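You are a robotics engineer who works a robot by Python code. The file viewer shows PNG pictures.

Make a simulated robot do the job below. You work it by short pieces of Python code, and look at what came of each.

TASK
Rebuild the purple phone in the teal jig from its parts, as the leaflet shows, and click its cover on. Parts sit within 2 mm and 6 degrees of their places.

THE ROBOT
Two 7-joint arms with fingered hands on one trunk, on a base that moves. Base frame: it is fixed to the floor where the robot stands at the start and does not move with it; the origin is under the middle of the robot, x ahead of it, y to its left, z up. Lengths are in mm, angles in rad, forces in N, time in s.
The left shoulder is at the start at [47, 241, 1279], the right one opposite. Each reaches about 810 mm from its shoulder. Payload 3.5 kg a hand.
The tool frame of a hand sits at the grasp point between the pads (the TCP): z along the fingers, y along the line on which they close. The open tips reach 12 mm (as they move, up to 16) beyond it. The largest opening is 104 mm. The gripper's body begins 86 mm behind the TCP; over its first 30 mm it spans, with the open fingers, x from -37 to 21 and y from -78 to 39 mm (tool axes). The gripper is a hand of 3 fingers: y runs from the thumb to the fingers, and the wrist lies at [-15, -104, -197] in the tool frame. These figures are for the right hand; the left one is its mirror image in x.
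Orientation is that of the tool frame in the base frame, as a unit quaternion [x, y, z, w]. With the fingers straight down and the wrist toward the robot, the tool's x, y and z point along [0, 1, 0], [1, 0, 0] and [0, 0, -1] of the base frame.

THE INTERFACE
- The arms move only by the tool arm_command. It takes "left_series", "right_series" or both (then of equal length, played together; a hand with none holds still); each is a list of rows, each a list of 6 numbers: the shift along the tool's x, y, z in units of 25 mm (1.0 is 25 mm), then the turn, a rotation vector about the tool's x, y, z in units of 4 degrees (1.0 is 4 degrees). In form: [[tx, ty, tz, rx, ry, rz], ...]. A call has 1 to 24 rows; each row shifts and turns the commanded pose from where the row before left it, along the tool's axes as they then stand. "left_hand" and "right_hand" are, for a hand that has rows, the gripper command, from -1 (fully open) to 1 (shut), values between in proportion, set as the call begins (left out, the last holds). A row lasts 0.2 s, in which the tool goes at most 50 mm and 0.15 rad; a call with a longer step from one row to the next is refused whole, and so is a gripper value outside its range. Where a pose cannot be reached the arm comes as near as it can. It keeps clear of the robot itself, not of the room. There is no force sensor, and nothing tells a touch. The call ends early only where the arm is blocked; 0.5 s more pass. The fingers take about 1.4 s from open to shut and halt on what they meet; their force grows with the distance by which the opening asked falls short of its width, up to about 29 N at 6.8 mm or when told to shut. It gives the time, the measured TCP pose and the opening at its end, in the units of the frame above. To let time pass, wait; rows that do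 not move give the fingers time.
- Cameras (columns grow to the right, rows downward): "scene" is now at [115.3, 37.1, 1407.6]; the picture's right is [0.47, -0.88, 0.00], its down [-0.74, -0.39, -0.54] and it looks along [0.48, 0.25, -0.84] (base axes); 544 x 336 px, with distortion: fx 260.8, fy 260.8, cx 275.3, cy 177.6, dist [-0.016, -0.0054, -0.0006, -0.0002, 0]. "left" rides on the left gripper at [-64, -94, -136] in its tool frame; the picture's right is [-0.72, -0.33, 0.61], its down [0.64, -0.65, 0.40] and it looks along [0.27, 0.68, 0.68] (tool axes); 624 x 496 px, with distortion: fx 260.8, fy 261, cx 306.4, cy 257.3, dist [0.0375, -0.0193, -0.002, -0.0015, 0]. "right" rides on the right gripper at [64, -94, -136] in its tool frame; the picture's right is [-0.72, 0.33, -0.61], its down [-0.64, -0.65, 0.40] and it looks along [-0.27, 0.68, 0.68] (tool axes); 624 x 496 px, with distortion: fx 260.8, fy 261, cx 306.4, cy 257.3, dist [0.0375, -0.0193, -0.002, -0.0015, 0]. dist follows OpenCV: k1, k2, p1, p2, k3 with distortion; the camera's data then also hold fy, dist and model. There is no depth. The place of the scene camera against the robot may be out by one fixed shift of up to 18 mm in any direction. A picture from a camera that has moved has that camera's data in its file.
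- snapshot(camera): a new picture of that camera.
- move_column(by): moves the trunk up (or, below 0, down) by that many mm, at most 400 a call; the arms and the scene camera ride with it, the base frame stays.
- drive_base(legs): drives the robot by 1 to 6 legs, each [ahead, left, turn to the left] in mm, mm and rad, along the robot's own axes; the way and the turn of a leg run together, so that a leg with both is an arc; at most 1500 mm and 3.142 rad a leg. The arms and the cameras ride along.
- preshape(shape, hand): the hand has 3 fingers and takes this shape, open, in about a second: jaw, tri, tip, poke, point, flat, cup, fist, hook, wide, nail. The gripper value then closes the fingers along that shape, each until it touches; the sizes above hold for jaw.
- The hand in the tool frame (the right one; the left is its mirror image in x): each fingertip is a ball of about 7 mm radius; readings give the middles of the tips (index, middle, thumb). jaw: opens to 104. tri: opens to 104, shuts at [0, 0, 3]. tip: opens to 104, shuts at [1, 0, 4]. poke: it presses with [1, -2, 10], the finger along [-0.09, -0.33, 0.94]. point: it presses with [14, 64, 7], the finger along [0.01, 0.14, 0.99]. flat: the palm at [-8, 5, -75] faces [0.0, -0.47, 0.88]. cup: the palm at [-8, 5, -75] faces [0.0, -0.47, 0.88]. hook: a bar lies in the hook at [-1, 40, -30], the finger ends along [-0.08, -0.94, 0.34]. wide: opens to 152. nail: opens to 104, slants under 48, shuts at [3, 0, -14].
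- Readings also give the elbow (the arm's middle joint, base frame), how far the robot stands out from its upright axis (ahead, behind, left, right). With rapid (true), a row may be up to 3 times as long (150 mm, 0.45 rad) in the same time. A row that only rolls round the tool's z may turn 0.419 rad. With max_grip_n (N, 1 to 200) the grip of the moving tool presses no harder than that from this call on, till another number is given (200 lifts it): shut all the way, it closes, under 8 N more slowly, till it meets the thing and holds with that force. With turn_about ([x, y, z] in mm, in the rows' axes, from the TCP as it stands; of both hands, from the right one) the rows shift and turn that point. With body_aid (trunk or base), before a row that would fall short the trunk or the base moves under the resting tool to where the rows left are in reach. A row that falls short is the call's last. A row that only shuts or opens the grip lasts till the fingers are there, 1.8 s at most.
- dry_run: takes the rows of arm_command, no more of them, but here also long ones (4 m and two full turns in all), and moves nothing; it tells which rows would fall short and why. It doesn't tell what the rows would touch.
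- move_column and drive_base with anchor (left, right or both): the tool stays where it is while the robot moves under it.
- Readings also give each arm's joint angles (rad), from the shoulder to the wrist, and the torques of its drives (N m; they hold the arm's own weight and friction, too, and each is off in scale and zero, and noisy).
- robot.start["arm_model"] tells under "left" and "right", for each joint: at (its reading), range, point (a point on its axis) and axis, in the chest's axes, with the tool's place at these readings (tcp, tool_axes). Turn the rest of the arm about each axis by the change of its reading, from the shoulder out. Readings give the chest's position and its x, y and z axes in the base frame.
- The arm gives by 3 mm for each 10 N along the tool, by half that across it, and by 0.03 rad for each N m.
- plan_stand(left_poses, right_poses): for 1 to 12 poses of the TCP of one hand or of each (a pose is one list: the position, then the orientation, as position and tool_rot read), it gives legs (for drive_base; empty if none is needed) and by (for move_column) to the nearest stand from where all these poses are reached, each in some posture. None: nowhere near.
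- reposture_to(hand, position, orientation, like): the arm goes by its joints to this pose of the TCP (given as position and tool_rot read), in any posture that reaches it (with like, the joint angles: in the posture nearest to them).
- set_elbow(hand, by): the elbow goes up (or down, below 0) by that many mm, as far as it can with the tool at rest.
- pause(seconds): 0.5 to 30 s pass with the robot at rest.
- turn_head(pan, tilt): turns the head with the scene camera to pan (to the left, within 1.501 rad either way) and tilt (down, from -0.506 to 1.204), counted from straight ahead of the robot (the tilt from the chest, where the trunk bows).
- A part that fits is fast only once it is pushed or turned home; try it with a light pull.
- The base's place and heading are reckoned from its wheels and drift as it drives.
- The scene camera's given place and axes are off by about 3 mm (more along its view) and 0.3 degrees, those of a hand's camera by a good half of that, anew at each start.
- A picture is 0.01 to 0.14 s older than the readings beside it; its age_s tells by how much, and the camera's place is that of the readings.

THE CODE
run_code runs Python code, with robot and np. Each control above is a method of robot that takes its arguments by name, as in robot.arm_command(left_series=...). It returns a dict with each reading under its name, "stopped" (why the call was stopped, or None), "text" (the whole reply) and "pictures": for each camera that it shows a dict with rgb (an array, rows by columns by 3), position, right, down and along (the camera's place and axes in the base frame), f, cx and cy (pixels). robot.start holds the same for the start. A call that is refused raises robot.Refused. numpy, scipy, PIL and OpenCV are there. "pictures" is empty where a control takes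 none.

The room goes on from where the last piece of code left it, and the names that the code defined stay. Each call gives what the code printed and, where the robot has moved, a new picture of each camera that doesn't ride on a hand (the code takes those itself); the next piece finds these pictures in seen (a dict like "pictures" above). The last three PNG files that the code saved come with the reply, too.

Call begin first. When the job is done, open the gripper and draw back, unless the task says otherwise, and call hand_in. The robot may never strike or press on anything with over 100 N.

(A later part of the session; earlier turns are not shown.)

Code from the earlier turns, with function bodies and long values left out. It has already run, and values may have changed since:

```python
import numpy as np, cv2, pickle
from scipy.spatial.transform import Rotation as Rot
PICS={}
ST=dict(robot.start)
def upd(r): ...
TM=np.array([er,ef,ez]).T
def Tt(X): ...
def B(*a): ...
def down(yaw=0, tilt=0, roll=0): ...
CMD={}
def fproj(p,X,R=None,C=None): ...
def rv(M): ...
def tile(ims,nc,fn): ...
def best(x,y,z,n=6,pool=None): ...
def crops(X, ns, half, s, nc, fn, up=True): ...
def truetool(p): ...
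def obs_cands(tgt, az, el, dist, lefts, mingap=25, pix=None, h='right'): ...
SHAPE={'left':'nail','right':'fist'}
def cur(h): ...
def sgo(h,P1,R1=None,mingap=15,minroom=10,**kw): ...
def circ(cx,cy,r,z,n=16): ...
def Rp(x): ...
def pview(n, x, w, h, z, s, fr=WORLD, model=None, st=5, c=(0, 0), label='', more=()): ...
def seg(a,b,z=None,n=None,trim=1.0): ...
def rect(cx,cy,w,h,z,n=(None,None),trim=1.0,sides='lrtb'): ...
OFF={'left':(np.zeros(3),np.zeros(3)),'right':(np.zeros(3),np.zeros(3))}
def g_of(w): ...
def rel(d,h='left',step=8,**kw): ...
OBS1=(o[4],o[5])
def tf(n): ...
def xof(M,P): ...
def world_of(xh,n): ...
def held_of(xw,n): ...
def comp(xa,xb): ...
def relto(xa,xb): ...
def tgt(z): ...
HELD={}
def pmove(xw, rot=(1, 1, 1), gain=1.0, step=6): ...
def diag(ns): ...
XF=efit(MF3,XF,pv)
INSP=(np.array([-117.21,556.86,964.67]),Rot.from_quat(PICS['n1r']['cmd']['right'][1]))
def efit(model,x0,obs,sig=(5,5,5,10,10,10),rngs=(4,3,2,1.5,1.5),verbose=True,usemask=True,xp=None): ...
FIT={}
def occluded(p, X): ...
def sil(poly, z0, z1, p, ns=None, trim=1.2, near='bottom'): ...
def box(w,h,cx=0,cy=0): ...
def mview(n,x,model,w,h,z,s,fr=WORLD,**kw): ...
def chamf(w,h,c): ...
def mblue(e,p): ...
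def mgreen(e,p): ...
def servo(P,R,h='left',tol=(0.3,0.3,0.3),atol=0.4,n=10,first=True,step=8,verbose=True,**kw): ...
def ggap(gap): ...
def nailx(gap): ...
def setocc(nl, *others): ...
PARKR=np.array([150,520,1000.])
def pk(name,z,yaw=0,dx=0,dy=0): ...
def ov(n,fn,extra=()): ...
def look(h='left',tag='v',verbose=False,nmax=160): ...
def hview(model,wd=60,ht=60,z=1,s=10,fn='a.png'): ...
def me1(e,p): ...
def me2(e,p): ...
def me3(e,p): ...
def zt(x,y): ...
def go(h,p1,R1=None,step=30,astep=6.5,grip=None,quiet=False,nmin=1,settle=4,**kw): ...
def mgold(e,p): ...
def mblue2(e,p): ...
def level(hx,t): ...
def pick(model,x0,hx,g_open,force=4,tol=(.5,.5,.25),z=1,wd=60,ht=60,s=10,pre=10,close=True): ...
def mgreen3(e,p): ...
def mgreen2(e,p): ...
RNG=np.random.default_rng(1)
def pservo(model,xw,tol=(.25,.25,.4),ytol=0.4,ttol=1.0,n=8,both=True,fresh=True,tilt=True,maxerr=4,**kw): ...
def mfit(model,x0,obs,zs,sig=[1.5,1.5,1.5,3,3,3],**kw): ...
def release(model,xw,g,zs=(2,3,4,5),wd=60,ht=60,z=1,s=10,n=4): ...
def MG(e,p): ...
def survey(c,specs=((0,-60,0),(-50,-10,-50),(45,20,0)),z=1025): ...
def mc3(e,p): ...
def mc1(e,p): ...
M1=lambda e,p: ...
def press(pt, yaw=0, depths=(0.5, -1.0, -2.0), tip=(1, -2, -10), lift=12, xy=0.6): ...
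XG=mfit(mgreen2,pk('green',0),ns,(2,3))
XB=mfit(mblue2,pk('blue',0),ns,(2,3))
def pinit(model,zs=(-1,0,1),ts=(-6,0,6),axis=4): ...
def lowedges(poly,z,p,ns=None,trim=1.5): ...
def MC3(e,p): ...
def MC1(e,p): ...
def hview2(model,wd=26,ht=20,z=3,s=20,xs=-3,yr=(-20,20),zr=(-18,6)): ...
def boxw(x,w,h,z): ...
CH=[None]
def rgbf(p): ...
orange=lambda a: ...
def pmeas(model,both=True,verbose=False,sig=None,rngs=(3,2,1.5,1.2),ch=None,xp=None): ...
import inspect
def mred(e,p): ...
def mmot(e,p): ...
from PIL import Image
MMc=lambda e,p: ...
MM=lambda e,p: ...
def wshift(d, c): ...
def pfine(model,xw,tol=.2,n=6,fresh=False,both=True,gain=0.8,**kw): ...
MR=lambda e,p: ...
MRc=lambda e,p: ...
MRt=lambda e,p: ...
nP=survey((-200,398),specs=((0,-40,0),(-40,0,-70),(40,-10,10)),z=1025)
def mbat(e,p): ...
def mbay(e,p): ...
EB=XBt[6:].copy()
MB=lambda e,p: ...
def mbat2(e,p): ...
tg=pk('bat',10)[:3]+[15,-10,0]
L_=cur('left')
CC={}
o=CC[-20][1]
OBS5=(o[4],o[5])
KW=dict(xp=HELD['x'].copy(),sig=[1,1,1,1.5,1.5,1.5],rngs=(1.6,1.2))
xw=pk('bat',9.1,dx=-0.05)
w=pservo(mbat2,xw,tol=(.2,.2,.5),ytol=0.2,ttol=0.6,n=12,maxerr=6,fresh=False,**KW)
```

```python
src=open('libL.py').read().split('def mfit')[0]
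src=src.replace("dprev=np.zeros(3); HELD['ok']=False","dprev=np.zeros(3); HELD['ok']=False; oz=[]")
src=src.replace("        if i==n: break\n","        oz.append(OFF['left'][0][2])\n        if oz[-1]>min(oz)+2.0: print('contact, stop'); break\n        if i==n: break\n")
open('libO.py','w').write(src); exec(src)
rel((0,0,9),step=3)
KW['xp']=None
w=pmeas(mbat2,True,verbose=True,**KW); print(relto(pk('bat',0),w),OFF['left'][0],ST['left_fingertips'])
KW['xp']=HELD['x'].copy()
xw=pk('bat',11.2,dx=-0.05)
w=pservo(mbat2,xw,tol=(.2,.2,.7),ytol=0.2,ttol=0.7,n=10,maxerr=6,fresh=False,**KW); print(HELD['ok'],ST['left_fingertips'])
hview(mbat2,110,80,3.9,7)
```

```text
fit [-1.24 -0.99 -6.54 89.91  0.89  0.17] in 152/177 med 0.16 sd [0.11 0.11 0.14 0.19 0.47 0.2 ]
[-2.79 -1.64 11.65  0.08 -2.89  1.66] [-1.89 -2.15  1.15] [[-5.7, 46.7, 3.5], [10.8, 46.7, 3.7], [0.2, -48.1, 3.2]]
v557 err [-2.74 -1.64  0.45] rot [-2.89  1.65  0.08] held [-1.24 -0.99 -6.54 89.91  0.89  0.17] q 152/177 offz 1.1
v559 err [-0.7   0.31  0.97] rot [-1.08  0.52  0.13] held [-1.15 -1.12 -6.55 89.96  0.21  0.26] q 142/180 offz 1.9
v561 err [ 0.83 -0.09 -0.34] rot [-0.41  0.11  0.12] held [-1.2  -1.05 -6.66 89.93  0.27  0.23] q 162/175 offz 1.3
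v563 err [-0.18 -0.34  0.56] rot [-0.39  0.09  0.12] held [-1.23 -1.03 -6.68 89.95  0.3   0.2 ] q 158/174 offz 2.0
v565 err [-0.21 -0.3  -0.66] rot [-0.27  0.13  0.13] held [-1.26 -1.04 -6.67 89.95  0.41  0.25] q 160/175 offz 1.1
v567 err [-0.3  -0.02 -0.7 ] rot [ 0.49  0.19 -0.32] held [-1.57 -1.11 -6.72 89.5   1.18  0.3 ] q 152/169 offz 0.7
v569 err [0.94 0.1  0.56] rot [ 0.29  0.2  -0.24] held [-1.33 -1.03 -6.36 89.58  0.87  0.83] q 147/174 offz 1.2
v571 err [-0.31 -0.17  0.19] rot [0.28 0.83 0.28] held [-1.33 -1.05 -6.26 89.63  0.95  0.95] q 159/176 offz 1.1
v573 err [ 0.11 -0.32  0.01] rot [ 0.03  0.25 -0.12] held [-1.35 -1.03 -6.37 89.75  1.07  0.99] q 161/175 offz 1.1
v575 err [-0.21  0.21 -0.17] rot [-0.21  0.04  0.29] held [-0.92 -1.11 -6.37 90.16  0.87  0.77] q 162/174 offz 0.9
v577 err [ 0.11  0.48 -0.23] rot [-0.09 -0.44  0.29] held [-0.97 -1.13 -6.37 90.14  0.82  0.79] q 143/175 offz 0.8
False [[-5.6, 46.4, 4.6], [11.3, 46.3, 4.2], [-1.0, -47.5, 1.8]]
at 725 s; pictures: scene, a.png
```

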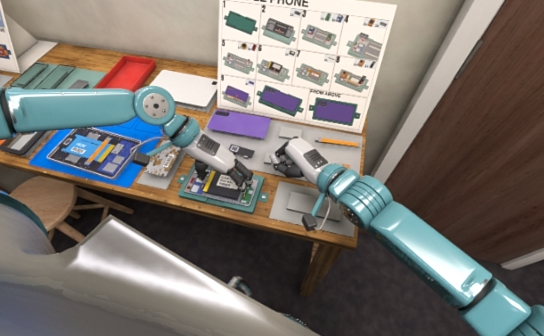

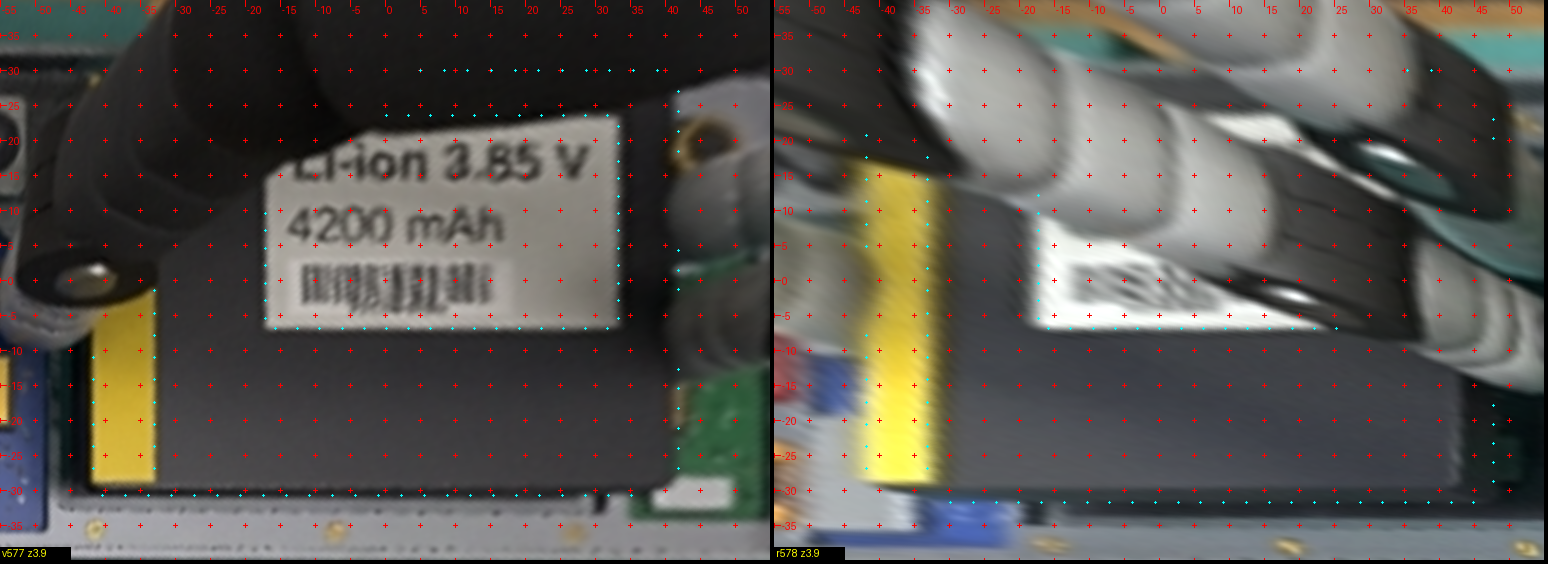

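```python
def mstud(e,p): 
    return np.concatenate([circ(9+e[0]*i,e[1]*j,e[2],e[3],12) for i in(-1,0,1) for j in(-1,1)])
CH[0]=orange
XS=efit(mstud,np.r_[XF,37.3,33.6,1.5,4.4],nP,sig=[.5,.5,.01,.3,.01,.01,.5,.5,.5,1],rngs=(1.5,1.2,1.2))
ES=XS[6:].copy(); MS=lambda e,p:mstud(ES,p)
x=efit(MS,XS[:6],list(HELD['n']),sig=[1,1,.01,.5,.01,.01],rngs=(1.5,1.2,1.2)); CH[0]=None
print(XF,relto(XS[:6],x))
```

```text
fit [-208.61  398.59  857.92    0.06   -0.     -0.     37.06   33.55    1.54    4.42] in 180/180 med 0.12 sd [0.05 0.06 0.01 0.06 0.01 0.01]
fit [-208.61  398.79  857.92    0.05   -0.     -0.  ] in 63/84 med 0.19 sd [0.16 0.12 0.01 0.2  0.01 0.01]
[-208.58  398.6   857.92    0.1     0.      0.  ] [ 0.    0.2   0.   -0.01 -0.    0.  ]
at 725 s; pictures: none, as the robot has not moved
```

```python
KW['xp']=HELD['x'].copy()
xw=pk('bat',11.1,dx=-0.05,dy=0.1); xw[3]-=0.04
w=pservo(mbat2,xw,tol=(.22,.2,.8),ytol=0.2,ttol=0.8,n=12,maxerr=3,fresh=False,**KW); print(HELD['ok'],ST['left_fingertips'])
if HELD['ok']: XBa=release(mbat2,pk('bat',0),g_of(90),zs=(2,3.2,4.4),wd=110,ht=80,z=3.9,s=7)
```

```text
v577 err [ 0.11  0.38 -0.13] rot [-0.09 -0.44  0.33] held [-0.97 -1.13 -6.37 90.14  0.82  0.79] q 63/84 offz 0.8
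v579 err [ 0.26 -0.54  0.58] rot [-0.   -0.37  0.25] held [-1.07 -1.08 -6.42 90.06  0.89  0.82] q 152/170 offz 1.5
v581 err [ 0.23 -0.52 -0.63] rot [ 0.11 -0.31 -0.25] held [-1.09 -1.1  -6.43 90.08  1.03  0.9 ] q 156/166 offz 0.6
v583 err [-0.35  0.15  0.12] rot [-0.15  0.11 -0.29] held [-1.01 -1.1  -6.4  90.03  0.93  0.79] q 150/172 offz 1.0
v585 err [0.37 0.9  0.24] rot [-1.1  -0.66  0.06] held [-1.38 -0.94 -6.3  89.88 -0.22  0.62] q 146/160 offz 1.1
v587 err [ 0.23  0.39 -0.11] rot [-0.43  0.17  0.03] held [-1.62 -0.79 -6.33 89.87 -0.37  0.64] q 138/171 offz 0.9
v589 err [ 0.28  0.46 -0.05] rot [-0.4   0.16  0.06] held [-1.65 -0.77 -6.35 89.88 -0.33  0.64] q 138/172 offz 0.9
v591 err [-0.4  -0.85  0.49] rot [-0.32  0.14  0.05] held [-1.66 -0.72 -6.43 89.87 -0.27  0.62] q 151/171 offz 1.5
v593 err [0.27 0.47 0.52] rot [-0.6   0.06  0.06] held [-1.57 -0.79 -6.29 89.88 -0.53  0.54] q 133/166 offz 1.6
v595 err [-0.31 -0.72 -0.64] rot [-0.5   0.09  0.01] held [-1.64 -0.73 -6.36 89.84 -0.43  0.59] q 157/170 offz 0.8
v597 err [-0.72  0.28  0.25] rot [-0.33  0.16  0.09] held [-1.63 -0.75 -6.32 89.91 -0.27  0.64] q 132/170 offz 1.3
v599 err [ 0.64 -0.48  0.07] rot [-0.44  0.12  0.08] held [-1.62 -0.75 -6.31 89.91 -0.38  0.61] q 158/172 offz 1.3
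v601 err [ 0.69 -0.72 -0.15] rot [0.38 0.25 0.45] held [-1.34 -0.62 -6.55 90.26  0.44  0.73] q 160/173 offz 1.3
False [[-5.7, 47.2, 3.9], [11.7, 47.6, 3.3], [-0.7, -47.8, 3.0]]
at 734 s; pictures: scene
```

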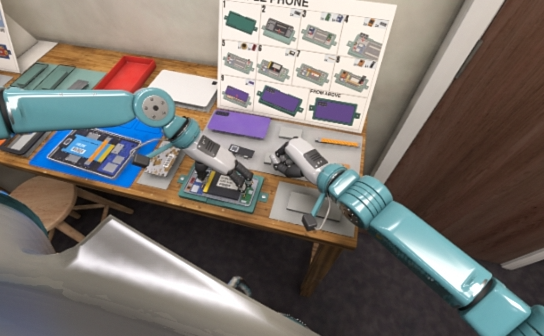

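```python
np.set_printoptions(precision=4,suppress=True)
for k in range(579,602,2):
    p=PICS[f'v{k}']; print(k,p['st']['left_joint angles'],Tt(truetool(p)[0]).round(2),np.round(p['st']['left_position'],1) if 'left_position' in p['st'] else '')
print(list(ST.keys()))
np.set_printoptions(precision=2,suppress=True)
```

```text
579 [0.449, 1.274, -0.885, 1.916, 1.738, -0.798, -1.059] [-198.42  397.21  876.06] [339.1 287.4 876.2]
581 [0.449, 1.269, -0.885, 1.911, 1.742, -0.805, -1.073] [-198.45  397.21  874.85] [339.8 287.3 873. ]
583 [0.457, 1.267, -0.887, 1.911, 1.73, -0.817, -1.058] [-198.97  397.97  875.57] [339.9 288.1 875.2]
585 [0.449, 1.271, -0.883, 1.911, 1.74, -0.801, -1.063] [-198.45  398.34  875.6 ] [340.3 287.7 875.3]
587 [0.449, 1.278, -0.888, 1.93, 1.703, -0.789, -1.037] [-198.66  397.5   875.25] [339.5 287.7 875. ]
589 [0.449, 1.278, -0.888, 1.93, 1.705, -0.789, -1.037] [-198.63  397.54  875.33] [339.5 287.6 875. ]
591 [0.445, 1.283, -0.888, 1.936, 1.707, -0.785, -1.038] [-199.35  396.21  875.95] [338.5 287.5 875.1]
593 [0.449, 1.278, -0.888, 1.932, 1.705, -0.789, -1.037] [-198.61  397.63  875.84] [340.1 287.1 874.6]
595 [0.443, 1.281, -0.888, 1.932, 1.707, -0.784, -1.04] [-199.26  396.36  874.75] [337.7 287.3 874.6]
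597 [0.447, 1.279, -0.887, 1.93, 1.709, -0.787, -1.042] [-199.65  397.38  875.6 ] [338.8 289.  875.8]
599 [0.447, 1.278, -0.888, 1.934, 1.702, -0.787, -1.035] [-198.28  396.63  875.41] [338.6 285.6 875.2]
601 [0.447, 1.278, -0.888, 1.934, 1.703, -0.787, -1.035] [-198.38  396.67  875.43] [338.6 285.7 875.2]
['stopped', 'text', 'clock', 'left_position', 'left_tool_rot', 'left_grip_width', 'left_shape', 'left_fingertips', 'left_joint angles', 'left_joint torques', 'left_elbow', 'right_position', 'right_tool_rot', 'right_grip_width', 'right_shape', 'right_fingertips', 'right_joint angles', 'right_joint torques', 'right_elbow', 'trunk travel left (down, up)', 'robot x, y, heading', 'stands out', 'chest position', 'chest axes', 'head pan, tilt', 'pictures', 'arm_model', "right joints allow a turn about the tool's z of", 'right hand out of reach, approached as far as the arm can', "left joints allow a turn about the tool's z of"]
at 734 s; pictures: none, as the robot has not moved
```

```python
src='''
def psearch(model,xw,tol=(.2,.2,.8),ytol=0.2,ttol=1.0,n=20,both=True,fresh=False,dith=(0.25,0.5),**kw):
    # aim with the mean of the last offsets, dither, and stop at the first good landing
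    HELD['ok']=False; OP=[]; OR=[]; oz=[]
    for i in range(n+1):
        if fresh or i: pmeas(model,both,**kw)
        w=HELD['w']; e=w[:3]-xw[:3]; v=np.degrees(rv(Rp(w)@Rp(xw).T))
        print(HELD['n'][0],'err',e,'rot',v,'q %d/%d'%FIT['q'],'offz %.1f'%OFF['left'][0][2])
        if FIT['q'][0]<0.55*FIT['q'][1]: print('poor fit'); break
        if (np.abs(e)<tol).all() and abs(v[2])<ytol and np.abs(v[:2]).max()<ttol: HELD['ok']=True; break
        oz.append(OFF['left'][0][2])
        if oz[-1]>min(oz)+2.2: print('contact, stop'); break
        if i==n or np.abs(e).max()>4: break
        Pc,Rc=CMD['left']; Mc=Rc.as_matrix()
        OP.append(Mc.T@(B(w[:3])-Pc)); OR.append(Rot.from_matrix(Mc.T@TM@Rp(w)))
        op=np.mean(OP[-6:],0); orr=Rot.concatenate(OR[-3:]).mean()
        dn=np.r_[RNG.uniform(-1,1,2)*dith[0],RNG.uniform(-1,1)*max(0,ytol-0.3)*0.5]
        Rn=Rot.from_rotvec(B(np.radians(dn)))*Rot.from_matrix(TM@Rp(xw))*orr.inv()
        Pn=B(xw[:3]+np.r_[RNG.uniform(-.1,.1,2),RNG.uniform(-1,1)*dith[1]*0.6])-Rn.apply(op)
        go('left',Tt(Pn),Rn,quiet=True,step=5,settle=2)
    return HELD['w']
'''
open('libP.py','w').write(src); exec(src)
KW['xp']=None
w=psearch(mbat2,xw,tol=(.22,.2,.9),ytol=0.22,ttol=1.0,n=20,fresh=True,**KW); print(HELD['ok'],ST['left_fingertips'])
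if HELD['ok']: XBa=release(mbat2,pk('bat',0),g_of(90),zs=(2,3.2,4.4),wd=110,ht=80,z=3.9,s=7)
```

```text
v603 err [ 0.71 -0.7  -0.18] rot [0.41 0.24 0.47] q 159/174 offz 1.3
v605 err [-0.48  0.18 -0.03] rot [-0.08  0.04 -0.02] q 149/174 offz 1.0
v607 err [-0.45  0.3   0.9 ] rot [-0.56 -0.04 -0.14] q 137/173 offz 1.9
v609 err [-0.74  0.67  0.93] rot [-1.71 -0.24 -0.57] q 145/162 offz 2.2
v611 err [-0.29  0.09  0.03] rot [-1.06 -0.36 -0.63] q 134/166 offz 1.7
v613 err [ 0.5   0.56 -0.19] rot [-0.73 -0.31 -0.14] q 134/161 offz 1.4
v615 err [-0.78  0.46 -0.48] rot [-0.04 -0.12  0.24] q 138/173 offz 0.8
v617 err [ 0.44 -0.32 -0.64] rot [ 0.04 -0.1   0.21] q 154/169 offz 1.0
v619 err [ 0.46 -0.3  -0.57] rot [ 0.03 -0.1   0.24] q 153/168 offz 0.9
v621 err [0.22 0.82 0.22] rot [-0.11 -0.18  0.19] q 148/166 offz 1.6
v623 err [0.05 0.99 0.07] rot [-0.09  0.37 -0.32] q 148/161 offz 1.3
v625 err [-0.39 -0.06  0.56] rot [ 0.47  0.   -0.29] q 133/169 offz 1.9
v627 err [-0.33  0.08  0.41] rot [0.66 0.02 0.3 ] q 137/171 offz 1.5
v629 err [-0.48 -0.35  0.19] rot [ 0.57 -0.07  0.15] q 150/170 offz 1.6
v631 err [ 0.86 -0.84 -0.11] rot [0.81 0.03 0.12] q 151/168 offz 1.6
v633 err [ 0.7   0.16 -0.36] rot [ 0.13 -0.23 -0.22] q 134/171 offz 1.3
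v635 err [0.27 0.09 0.01] rot [ 0.67  0.39 -0.25] q 143/169 offz 1.4
v637 err [ 0.27  0.11 -0.2 ] rot [ 0.98  0.42 -0.21] q 149/168 offz 1.7
v639 err [ 0.21  0.03 -0.54] rot [0.66 0.3  0.29] q 154/168 offz 1.2
v641 err [-0.35 -0.25  0.69] rot [ 0.42 -0.12  0.31] q 153/171 offz 2.1
v643 err [-0.33  0.76  0.43] rot [ 0.05 -0.15 -0.26] q 134/161 offz 1.9
False [[-5.9, 45.8, 3.9], [11.4, 46.7, 4.6], [-0.7, -47.8, 3.0]]
at 749 s; pictures: scene
```

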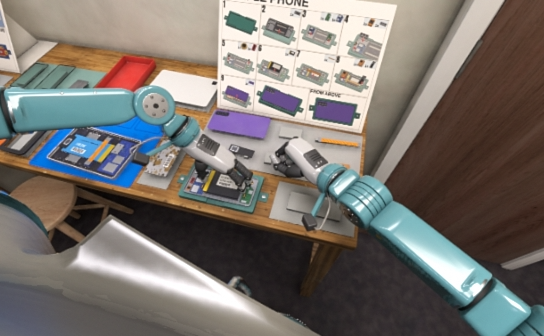

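```python
w=psearch(mbat2,xw,tol=(.36,.26,1.0),ytol=0.3,ttol=1.2,n=20,fresh=False,dith=(0.15,0.4),**KW); print(HELD['ok'],ST['left_fingertips'])
if HELD['ok']: XBa=release(mbat2,pk('bat',0),g_of(90),zs=(2,3.2,4.4),wd=110,ht=80,z=3.9,s=7)
```

```text
v643 err [-0.33  0.76  0.43] rot [ 0.05 -0.15 -0.26] q 134/161 offz 1.9
v645 err [-1.21 -0.55  0.21] rot [-0.    0.4   0.28] q 154/172 offz 1.9
v647 err [-0.32 -0.27  0.13] rot [0.1  0.37 0.23] q 160/171 offz 2.0
v649 err [-0.07 -0.2  -0.08] rot [ 0.15 -0.12  0.23] q 156/171 offz 2.0
True [[-5.9, 45.8, 3.9], [11.4, 46.7, 4.6], [-0.7, -47.8, 3.0]]
w 89.5
in 172/202
rel [-0.26  0.01  2.32 -0.25 -0.07  0.19]
at 752 s; pictures: scene, a.png
```

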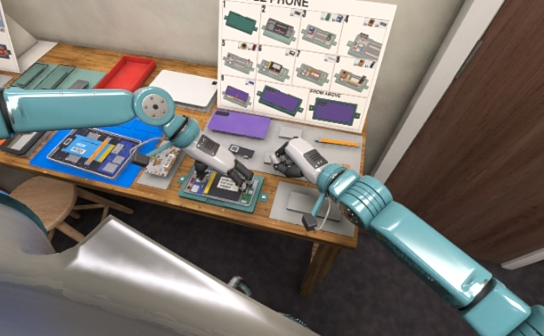

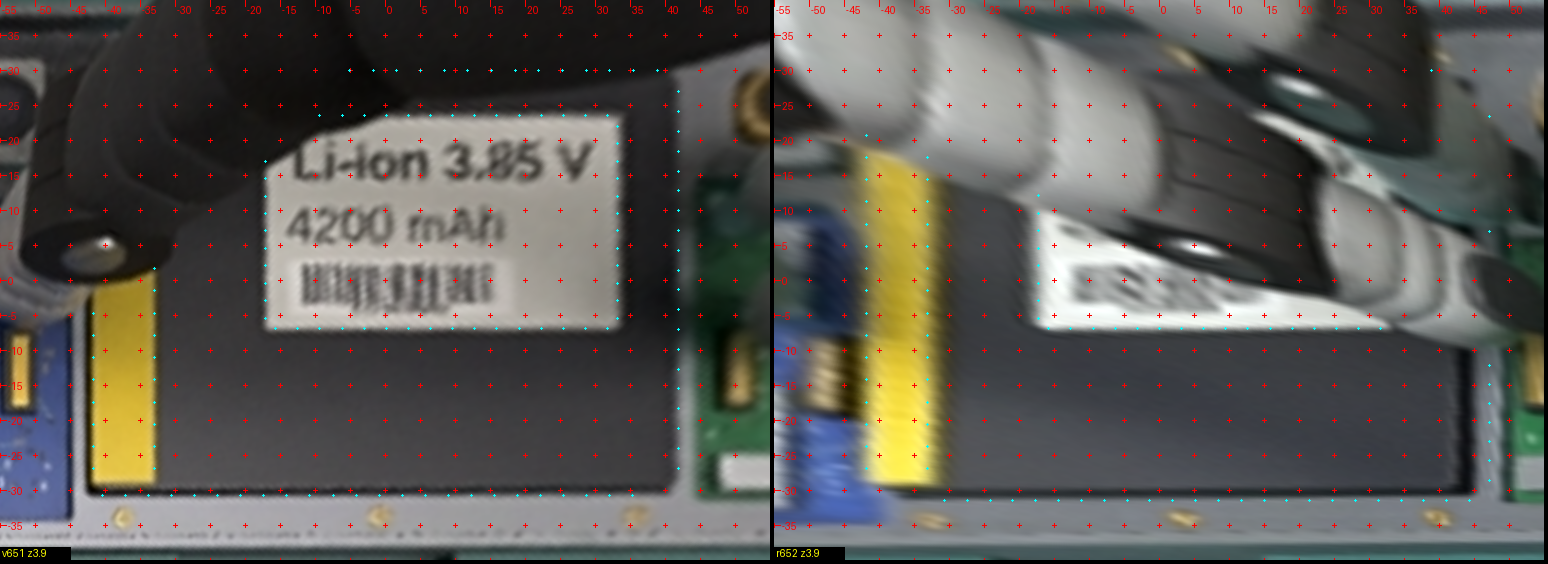

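```python
rel((0,0,15),step=4); rel((0,0,50),step=15)
nr=look('right',tag='r')
sgo('right',OBS5[0]+[30,0,40],OBS5[1]); sgo('right',(20,520,980),OBS1[1]); sgo('right',PARKR+[50,0,0],INSP[1])
upd(robot.preshape(shape='fist',hand='left')); SHAPE['left']='fist'
nL=survey((-255,395),specs=((-40,10,-70),(0,-50,0),(45,-10,10)),z=1022)
nR=survey((-148,395),specs=((0,-50,0),(40,-10,10),(-45,10,-70)),z=1022)
CH[0]=orange; x=efit(MS,XS[:6],nL+nR,sig=[1,1,.01,.5,.01,.01],rngs=(1.5,1.2,1.2)); CH[0]=None; print('frame moved',relto(XS[:6],x))
x=efit(mbat2,XBa,nL+nR,sig=[1,1,1,1,1,1],rngs=(1.5,1.2)); print('bat',relto(pk('bat',0),x)); XBa=x
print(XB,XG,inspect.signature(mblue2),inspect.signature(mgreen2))
x=efit(mblue2,XB,nL,sig=[1,1,1,1,1,1]+[.01]*(len(XB)-6),rngs=(1.5,1.2)); print('blue',relto(pk('blue',0),x[:6])); XB=x
x=efit(mgreen2,XG,nR,sig=[1,1,1,1,1,1]+[.01]*(len(XG)-6),rngs=(1.5,1.2)); print('green',relto(pk('green',0),x[:6])); XG=x
tile([pview(nL[1],XF,100,84,4.4,8,c=(-40,0)),pview(nR[1],XF,100,84,4.4,8,c=(40,0))],2,'a.png')
```

```text
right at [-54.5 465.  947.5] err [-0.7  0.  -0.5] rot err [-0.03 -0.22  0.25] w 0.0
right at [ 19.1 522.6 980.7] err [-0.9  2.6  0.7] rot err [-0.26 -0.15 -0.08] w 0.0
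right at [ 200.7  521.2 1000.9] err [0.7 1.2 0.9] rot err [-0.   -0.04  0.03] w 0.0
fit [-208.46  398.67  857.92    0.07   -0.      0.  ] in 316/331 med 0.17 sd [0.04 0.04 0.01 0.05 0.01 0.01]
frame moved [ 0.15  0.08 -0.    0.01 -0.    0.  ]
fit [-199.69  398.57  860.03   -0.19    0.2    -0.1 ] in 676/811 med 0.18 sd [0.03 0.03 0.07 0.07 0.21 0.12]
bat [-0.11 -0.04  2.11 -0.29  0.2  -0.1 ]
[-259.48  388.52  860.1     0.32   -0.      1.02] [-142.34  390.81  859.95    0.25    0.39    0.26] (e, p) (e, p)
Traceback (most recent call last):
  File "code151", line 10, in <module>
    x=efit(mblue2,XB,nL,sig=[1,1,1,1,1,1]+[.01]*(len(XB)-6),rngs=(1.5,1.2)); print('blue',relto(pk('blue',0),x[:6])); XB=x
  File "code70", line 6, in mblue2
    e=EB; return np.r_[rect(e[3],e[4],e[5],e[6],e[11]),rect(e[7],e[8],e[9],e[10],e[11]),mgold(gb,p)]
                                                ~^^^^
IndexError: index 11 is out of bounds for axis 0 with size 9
at 773 s; pictures: scene
```

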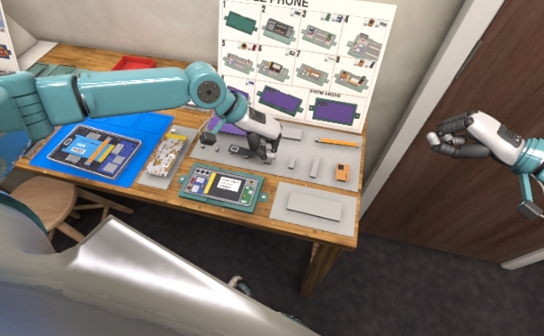

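```python
EBAT=EB.copy()
def mbat2(e,p):
    L,W,H,lx,ly,lw,lh,yx,hl=EBAT
    return np.concatenate([sil(box(L,W),0,H,p,ns=[24,20,24,0],trim=3),rect(lx,ly,lw,lh,H+hl,n=(16,12),trim=1.5),seg((yx,-28),(yx,28),H+hl,18),seg((-41.7,-28),(-41.7,28),H+hl,18)])
def mb3(e,p): return np.r_[rect(e[0],e[1],e[2],e[3],e[8]),rect(e[4],e[5],e[6],e[7],e[8])]
x=efit(mb3,np.r_[XB[:6],-3.9,13.8,19,13.9,-6,-11.7,14.8,18,2.3],['v398','v399','v400'],sig=[.01]*6+[1]*9,rngs=(2,1.5,1.2)); EB3=x[6:].copy()
MB3=lambda e,p:mb3(EB3,p)
x=efit(MB3,XB,nL,sig=[1,1,1,1,1,1],rngs=(1.5,1.2)); print('blue',relto(pk('blue',0),x[:6])); XB=x
x=efit(mgreen2,XG,nR,sig=[1,1,1,1,1,1],rngs=(1.5,1.2)); print('green',relto(pk('green',0),x[:6])); XG=x
XF=XF+np.array([.12,.07,0,-0.02,0,0])
tile([pview(nL[1],XF,100,84,4.4,8,c=(-40,0)),pview(nR[1],XF,100,84,4.4,8,c=(40,0))],2,'a.png')
```

```text
Traceback (most recent call last):
  File "code152", line 6, in <module>
    x=efit(mb3,np.r_[XB[:6],-3.9,13.8,19,13.9,-6,-11.7,14.8,18,2.3],['v398','v399','v400'],sig=[.01]*6+[1]*9,rngs=(2,1.5,1.2)); EB3=x[6:].copy()
ValueError: operands could not be broadcast together with shapes (116,2) (120,2)
at 773 s; pictures: none, as the robot has not moved
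```

```python
def mb3(e,p): return np.r_[rect(e[0],e[1],e[2],e[3],e[8],n=(14,10)),rect(e[4],e[5],e[6],e[7],e[8],n=(11,14))]
x=efit(mb3,np.r_[XB[:6],-3.9,13.8,19,13.9,-6,-11.7,14.8,18,2.3],['v398','v399','v400'],sig=[.01]*6+[1]*9,rngs=(2,1.5,1.2)); EB3=x[6:].copy()
MB3=lambda e,p:mb3(EB3,p)
x=efit(MB3,XB,nL,sig=[1,1,1,1,1,1],rngs=(1.5,1.2)); print('blue',relto(pk('blue',0),x[:6])); XB=x
x=efit(mgreen2,XG,nR,sig=[1,1,1,1,1,1],rngs=(1.5,1.2)); print('green',relto(pk('green',0),x[:6])); XG=x
XF=XF+np.array([.12,.07,0,-0.02,0,0])
tile([pview(nL[1],XF,100,84,4.4,8,c=(-40,0)),pview(nR[1],XF,100,84,4.4,8,c=(40,0))],2,'a.png')
```

```text
fit [-259.48  388.52  860.1     0.32   -0.      1.02   -3.95   13.39   18.77   13.75   -6.07  -12.14   14.8    17.73    2.55] in 289/289 med 0.08 sd [0.01 0.01 0.01 0.01 0.01 0.01]
fit [-259.44  388.05  860.02    0.18    0.2     0.74] in 294/294 med 0.11 sd [0.05 0.04 0.14 0.14 0.46 0.72]
blue [ 0.27 -0.06  2.1   0.08  0.2   0.74]
fit [-142.62  390.89  860.08    0.25    0.24    0.31] in 286/288 med 0.10 sd [0.05 0.03 0.12 0.16 0.46 0.77]
green [-0.26 -0.42  2.16  0.15  0.24  0.31]
at 773 s; pictures: a.png
```

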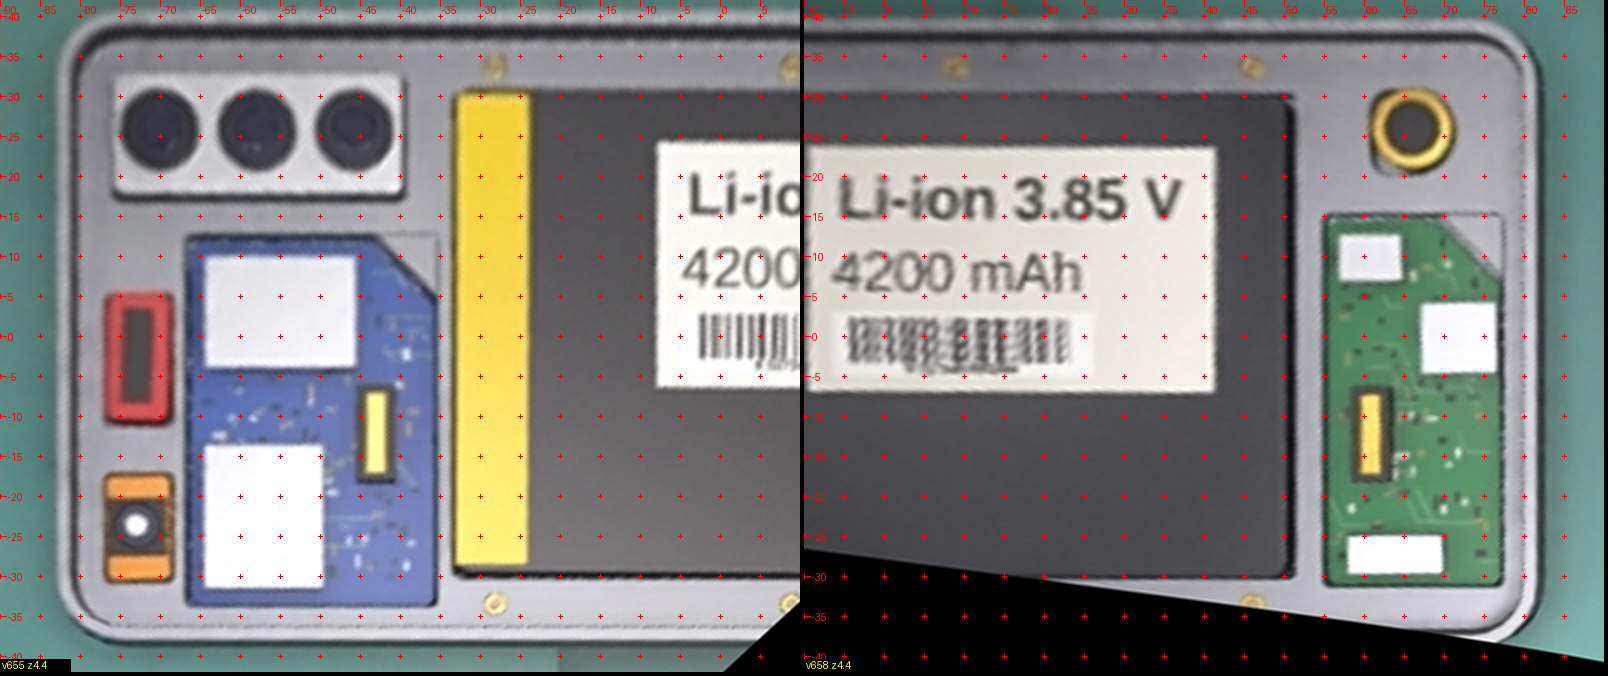

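```python
for k in ('lo1','lo2'): print(k,PICS[k]['cam'],Tt(PICS[k]['position']))
bs=best(46,601,863,4); print(bs,[Tt(PICS[k]['position']).round() for k in bs])
xf=np.array([46,601,861.8,4.3,0,0])
tile([pview(k,xf,130,26,2,12) for k in bs],1,'a.png')
Image.fromarray(PICS['lf7']['rgb']).resize((1560,1240),Image.BICUBIC).save('b.png')
```

```text
lo1 right [187.34 434.43 888.46]
lo2 right [217.31 399.44 888.25]
['a19', 'a3', 'a4', 'a5'] [array([ -19.,  434., 1066.]), array([ -79.,  483., 1057.]), array([ -10.,  483., 1055.]), array([  60.,  482., 1055.])]
at 773 s; pictures: a.png, b.png
```

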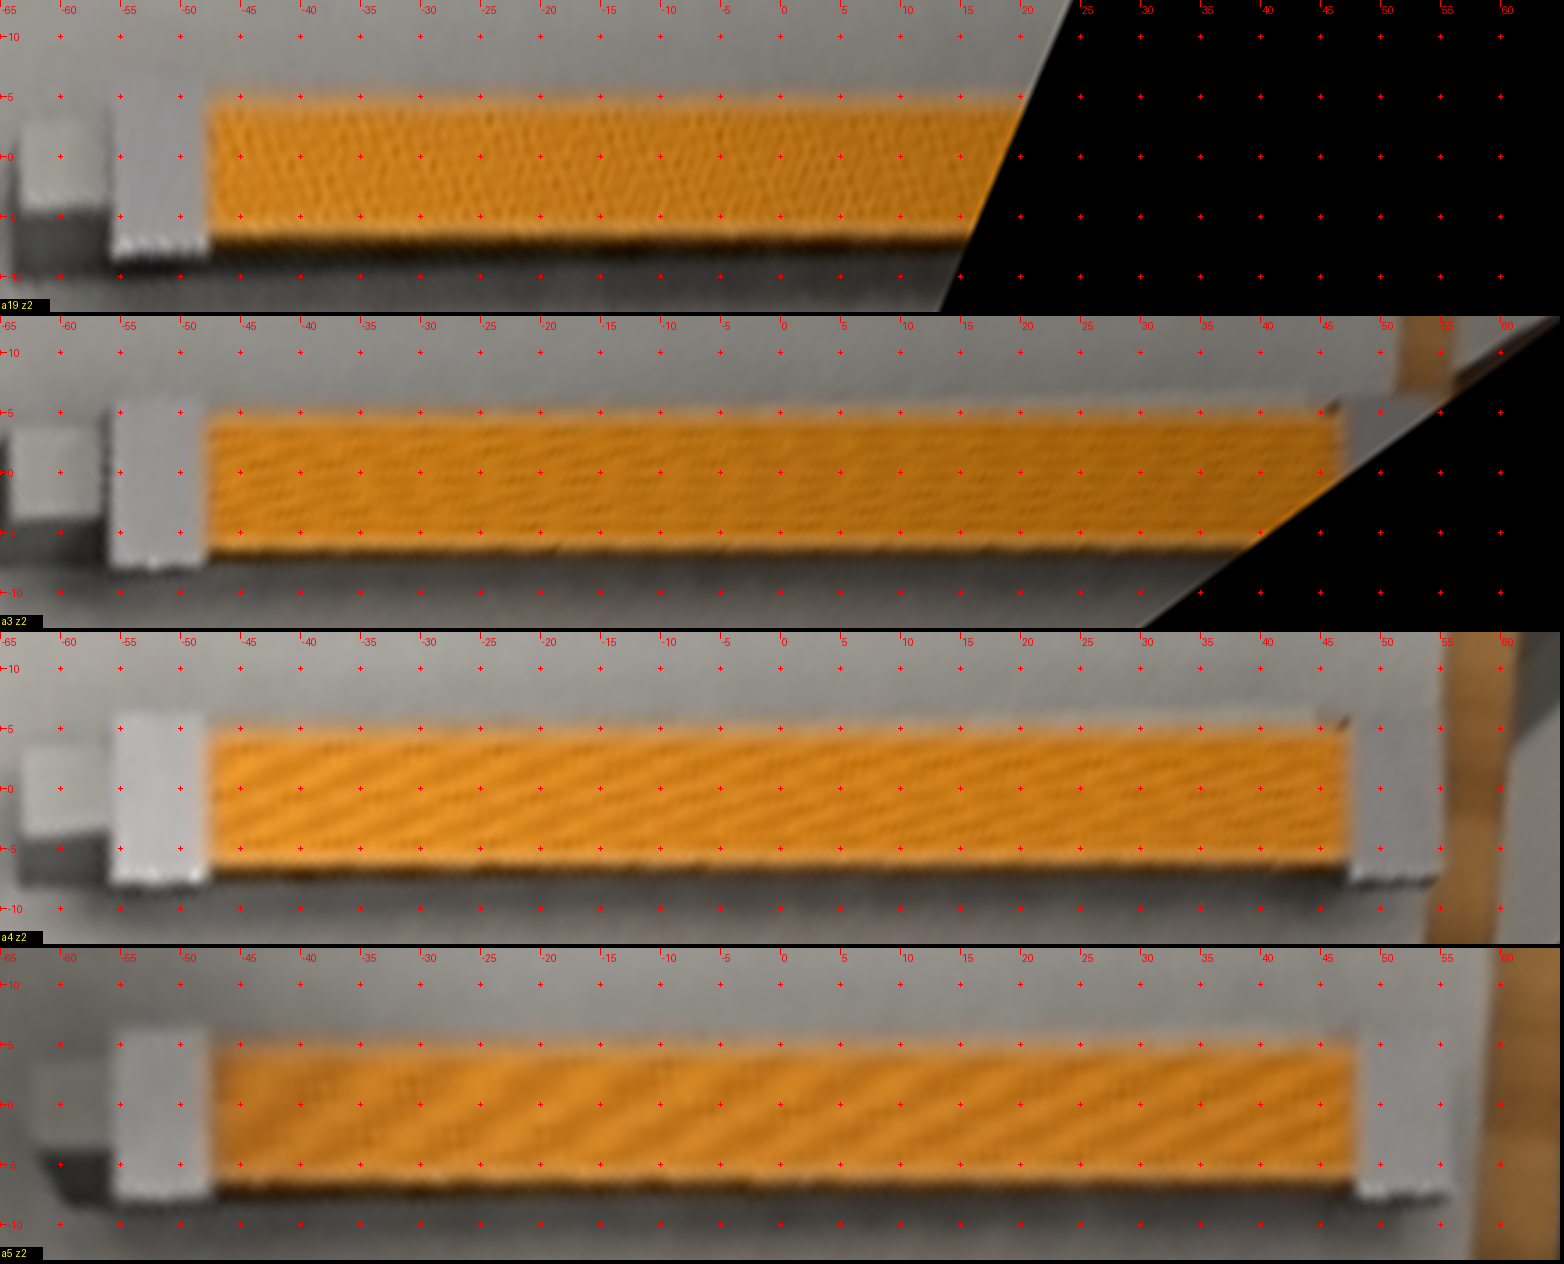

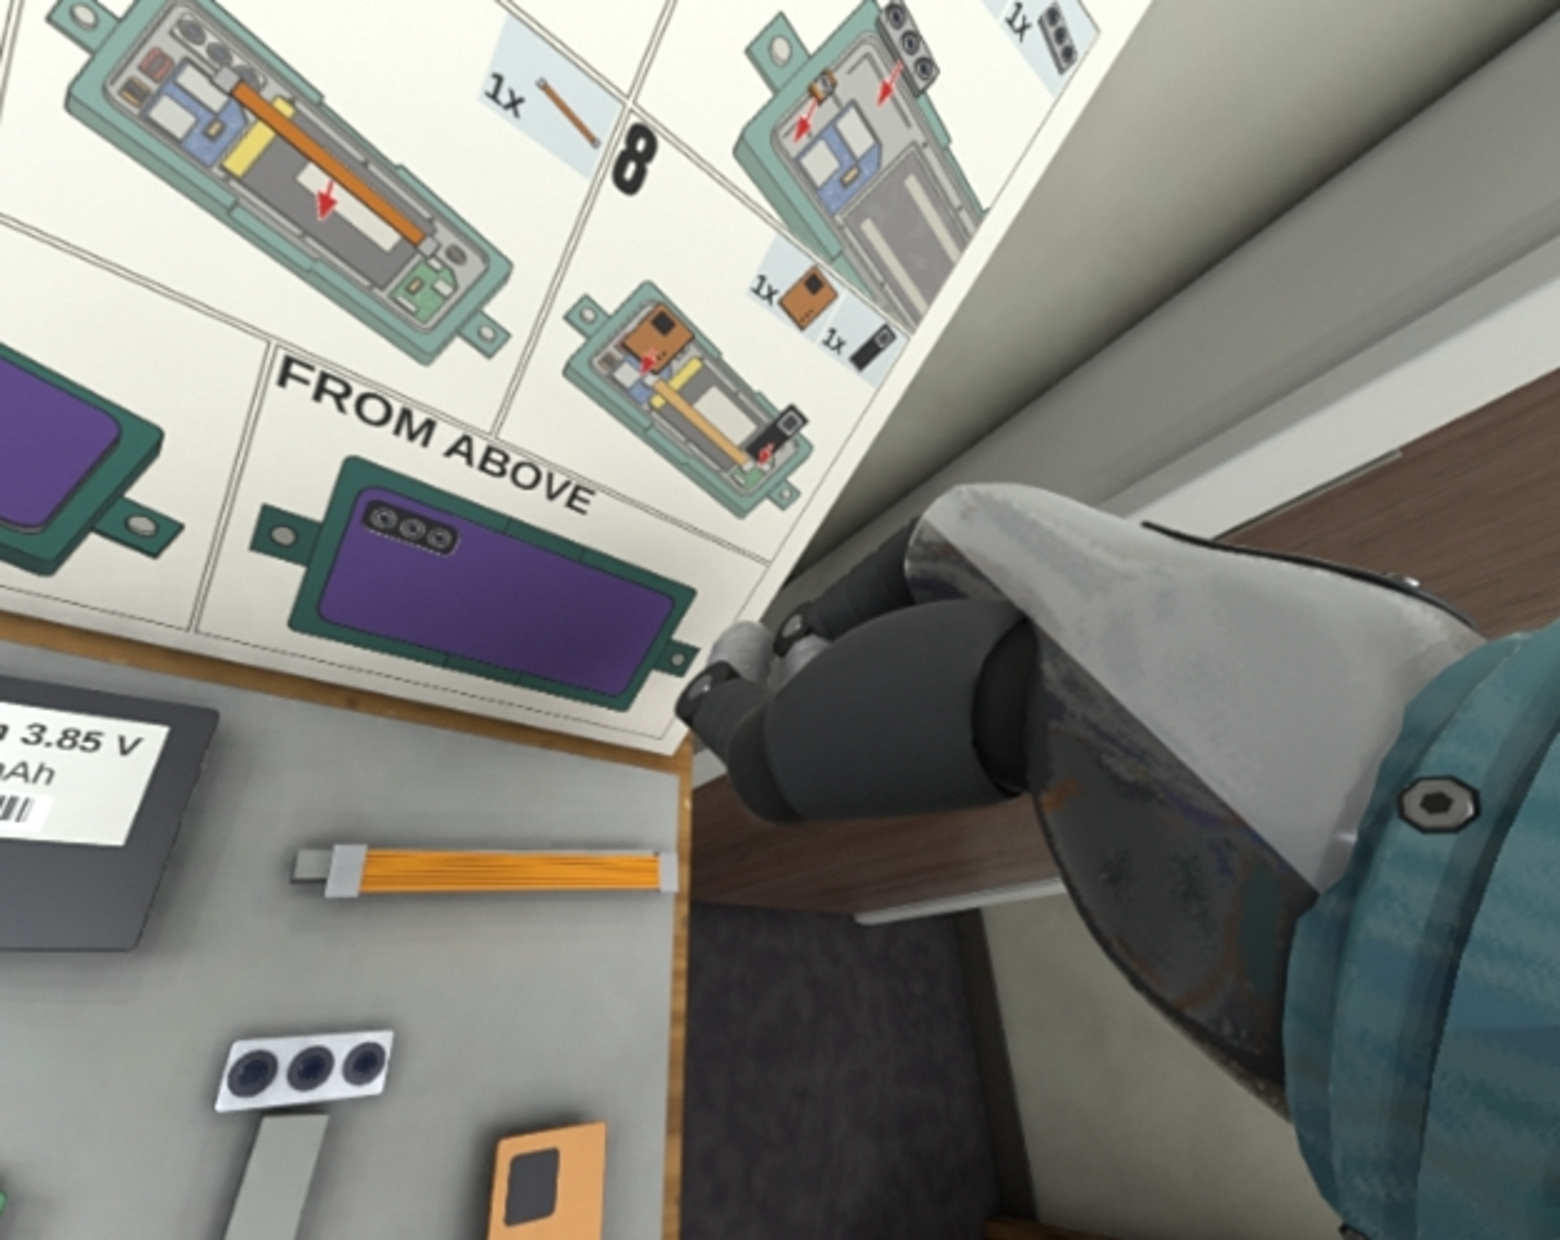

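```python
sgo('left',(-250,450,950),down(0))
L_=cur('left'); CC={}
for key,(tg,az,el,d) in enumerate((((0,597,862),-80,18,130),((46,601,862),-80,18,130),((90,604,862),-70,16,130),((46,601,862),-80,60,150),((64,507,862),-70,15,130))):
    c=obs_cands(np.array(tg,float),az,el,d,[L_],mingap=25); CC[key]=c; print(key,[(o[0],o[1],o[2],o[3],np.round(o[4])) for o in c[:3]])
```

```text
left at [-250.9  448.8  951.5] err [-0.9 -1.2  1.5] rot err [ 0.06  0.48 -0.05] w 0.2
0 []
1 []
2 []
3 [(96, 245, 27, (110, 110), array([179., 580., 874.]))]
4 []
at 776 s; pictures: scene
```

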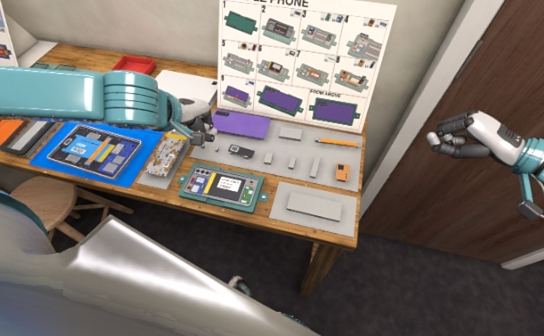

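```python
for k in [f'b{i}' for i in range(8)]+['lf7','lf8']: print(k,Tt(PICS[k]['position']).round(),fproj(PICS[k],B(46,601,863)[None]).round())
crops(np.array([70,603,862.]),['lo1','lo2'],(45,14),17,1,'a.png')
sgo('left',(-20,560,930),down(-10))
nF=survey((46,560),specs=((-25,-45,0),(35,-50,0)),z=1020); print(nF,[PICS[k]['nreg'] for k in nF])
tile([pview(k,xf,130,26,2,12) for k in nF],1,'b.png')
```

```text
b0 [  70.  405. 1067.] [[229. 197.]]
b1 [  -0.  405. 1068.] [[280. 243.]]
b2 [  39.  467. 1068.] [[237. 277.]]
b3 [ -25.  452. 1067.] [[302. 343.]]
b4 [  15.  337. 1067.] [[352. 294.]]
b5 [  -5.  318. 1088.] [[372. 366.]]
b6 [  14.  407. 1079.] [[138. 161.]]
b7 [   7.  346. 1162.] [[364. 354.]]
lf7 [ -35.  554. 1085.] [[217. 347.]]
lf8 [  31.  554. 1083.] [[123. 335.]]
left at [-20.3 558.3 928.2] err [-0.3 -1.7 -1.8] rot err [ 0.13  0.63 -0.14] w 0.2
['v660', 'v661'] [77, 65]
at 781 s; pictures: scene, a.png, b.png
```

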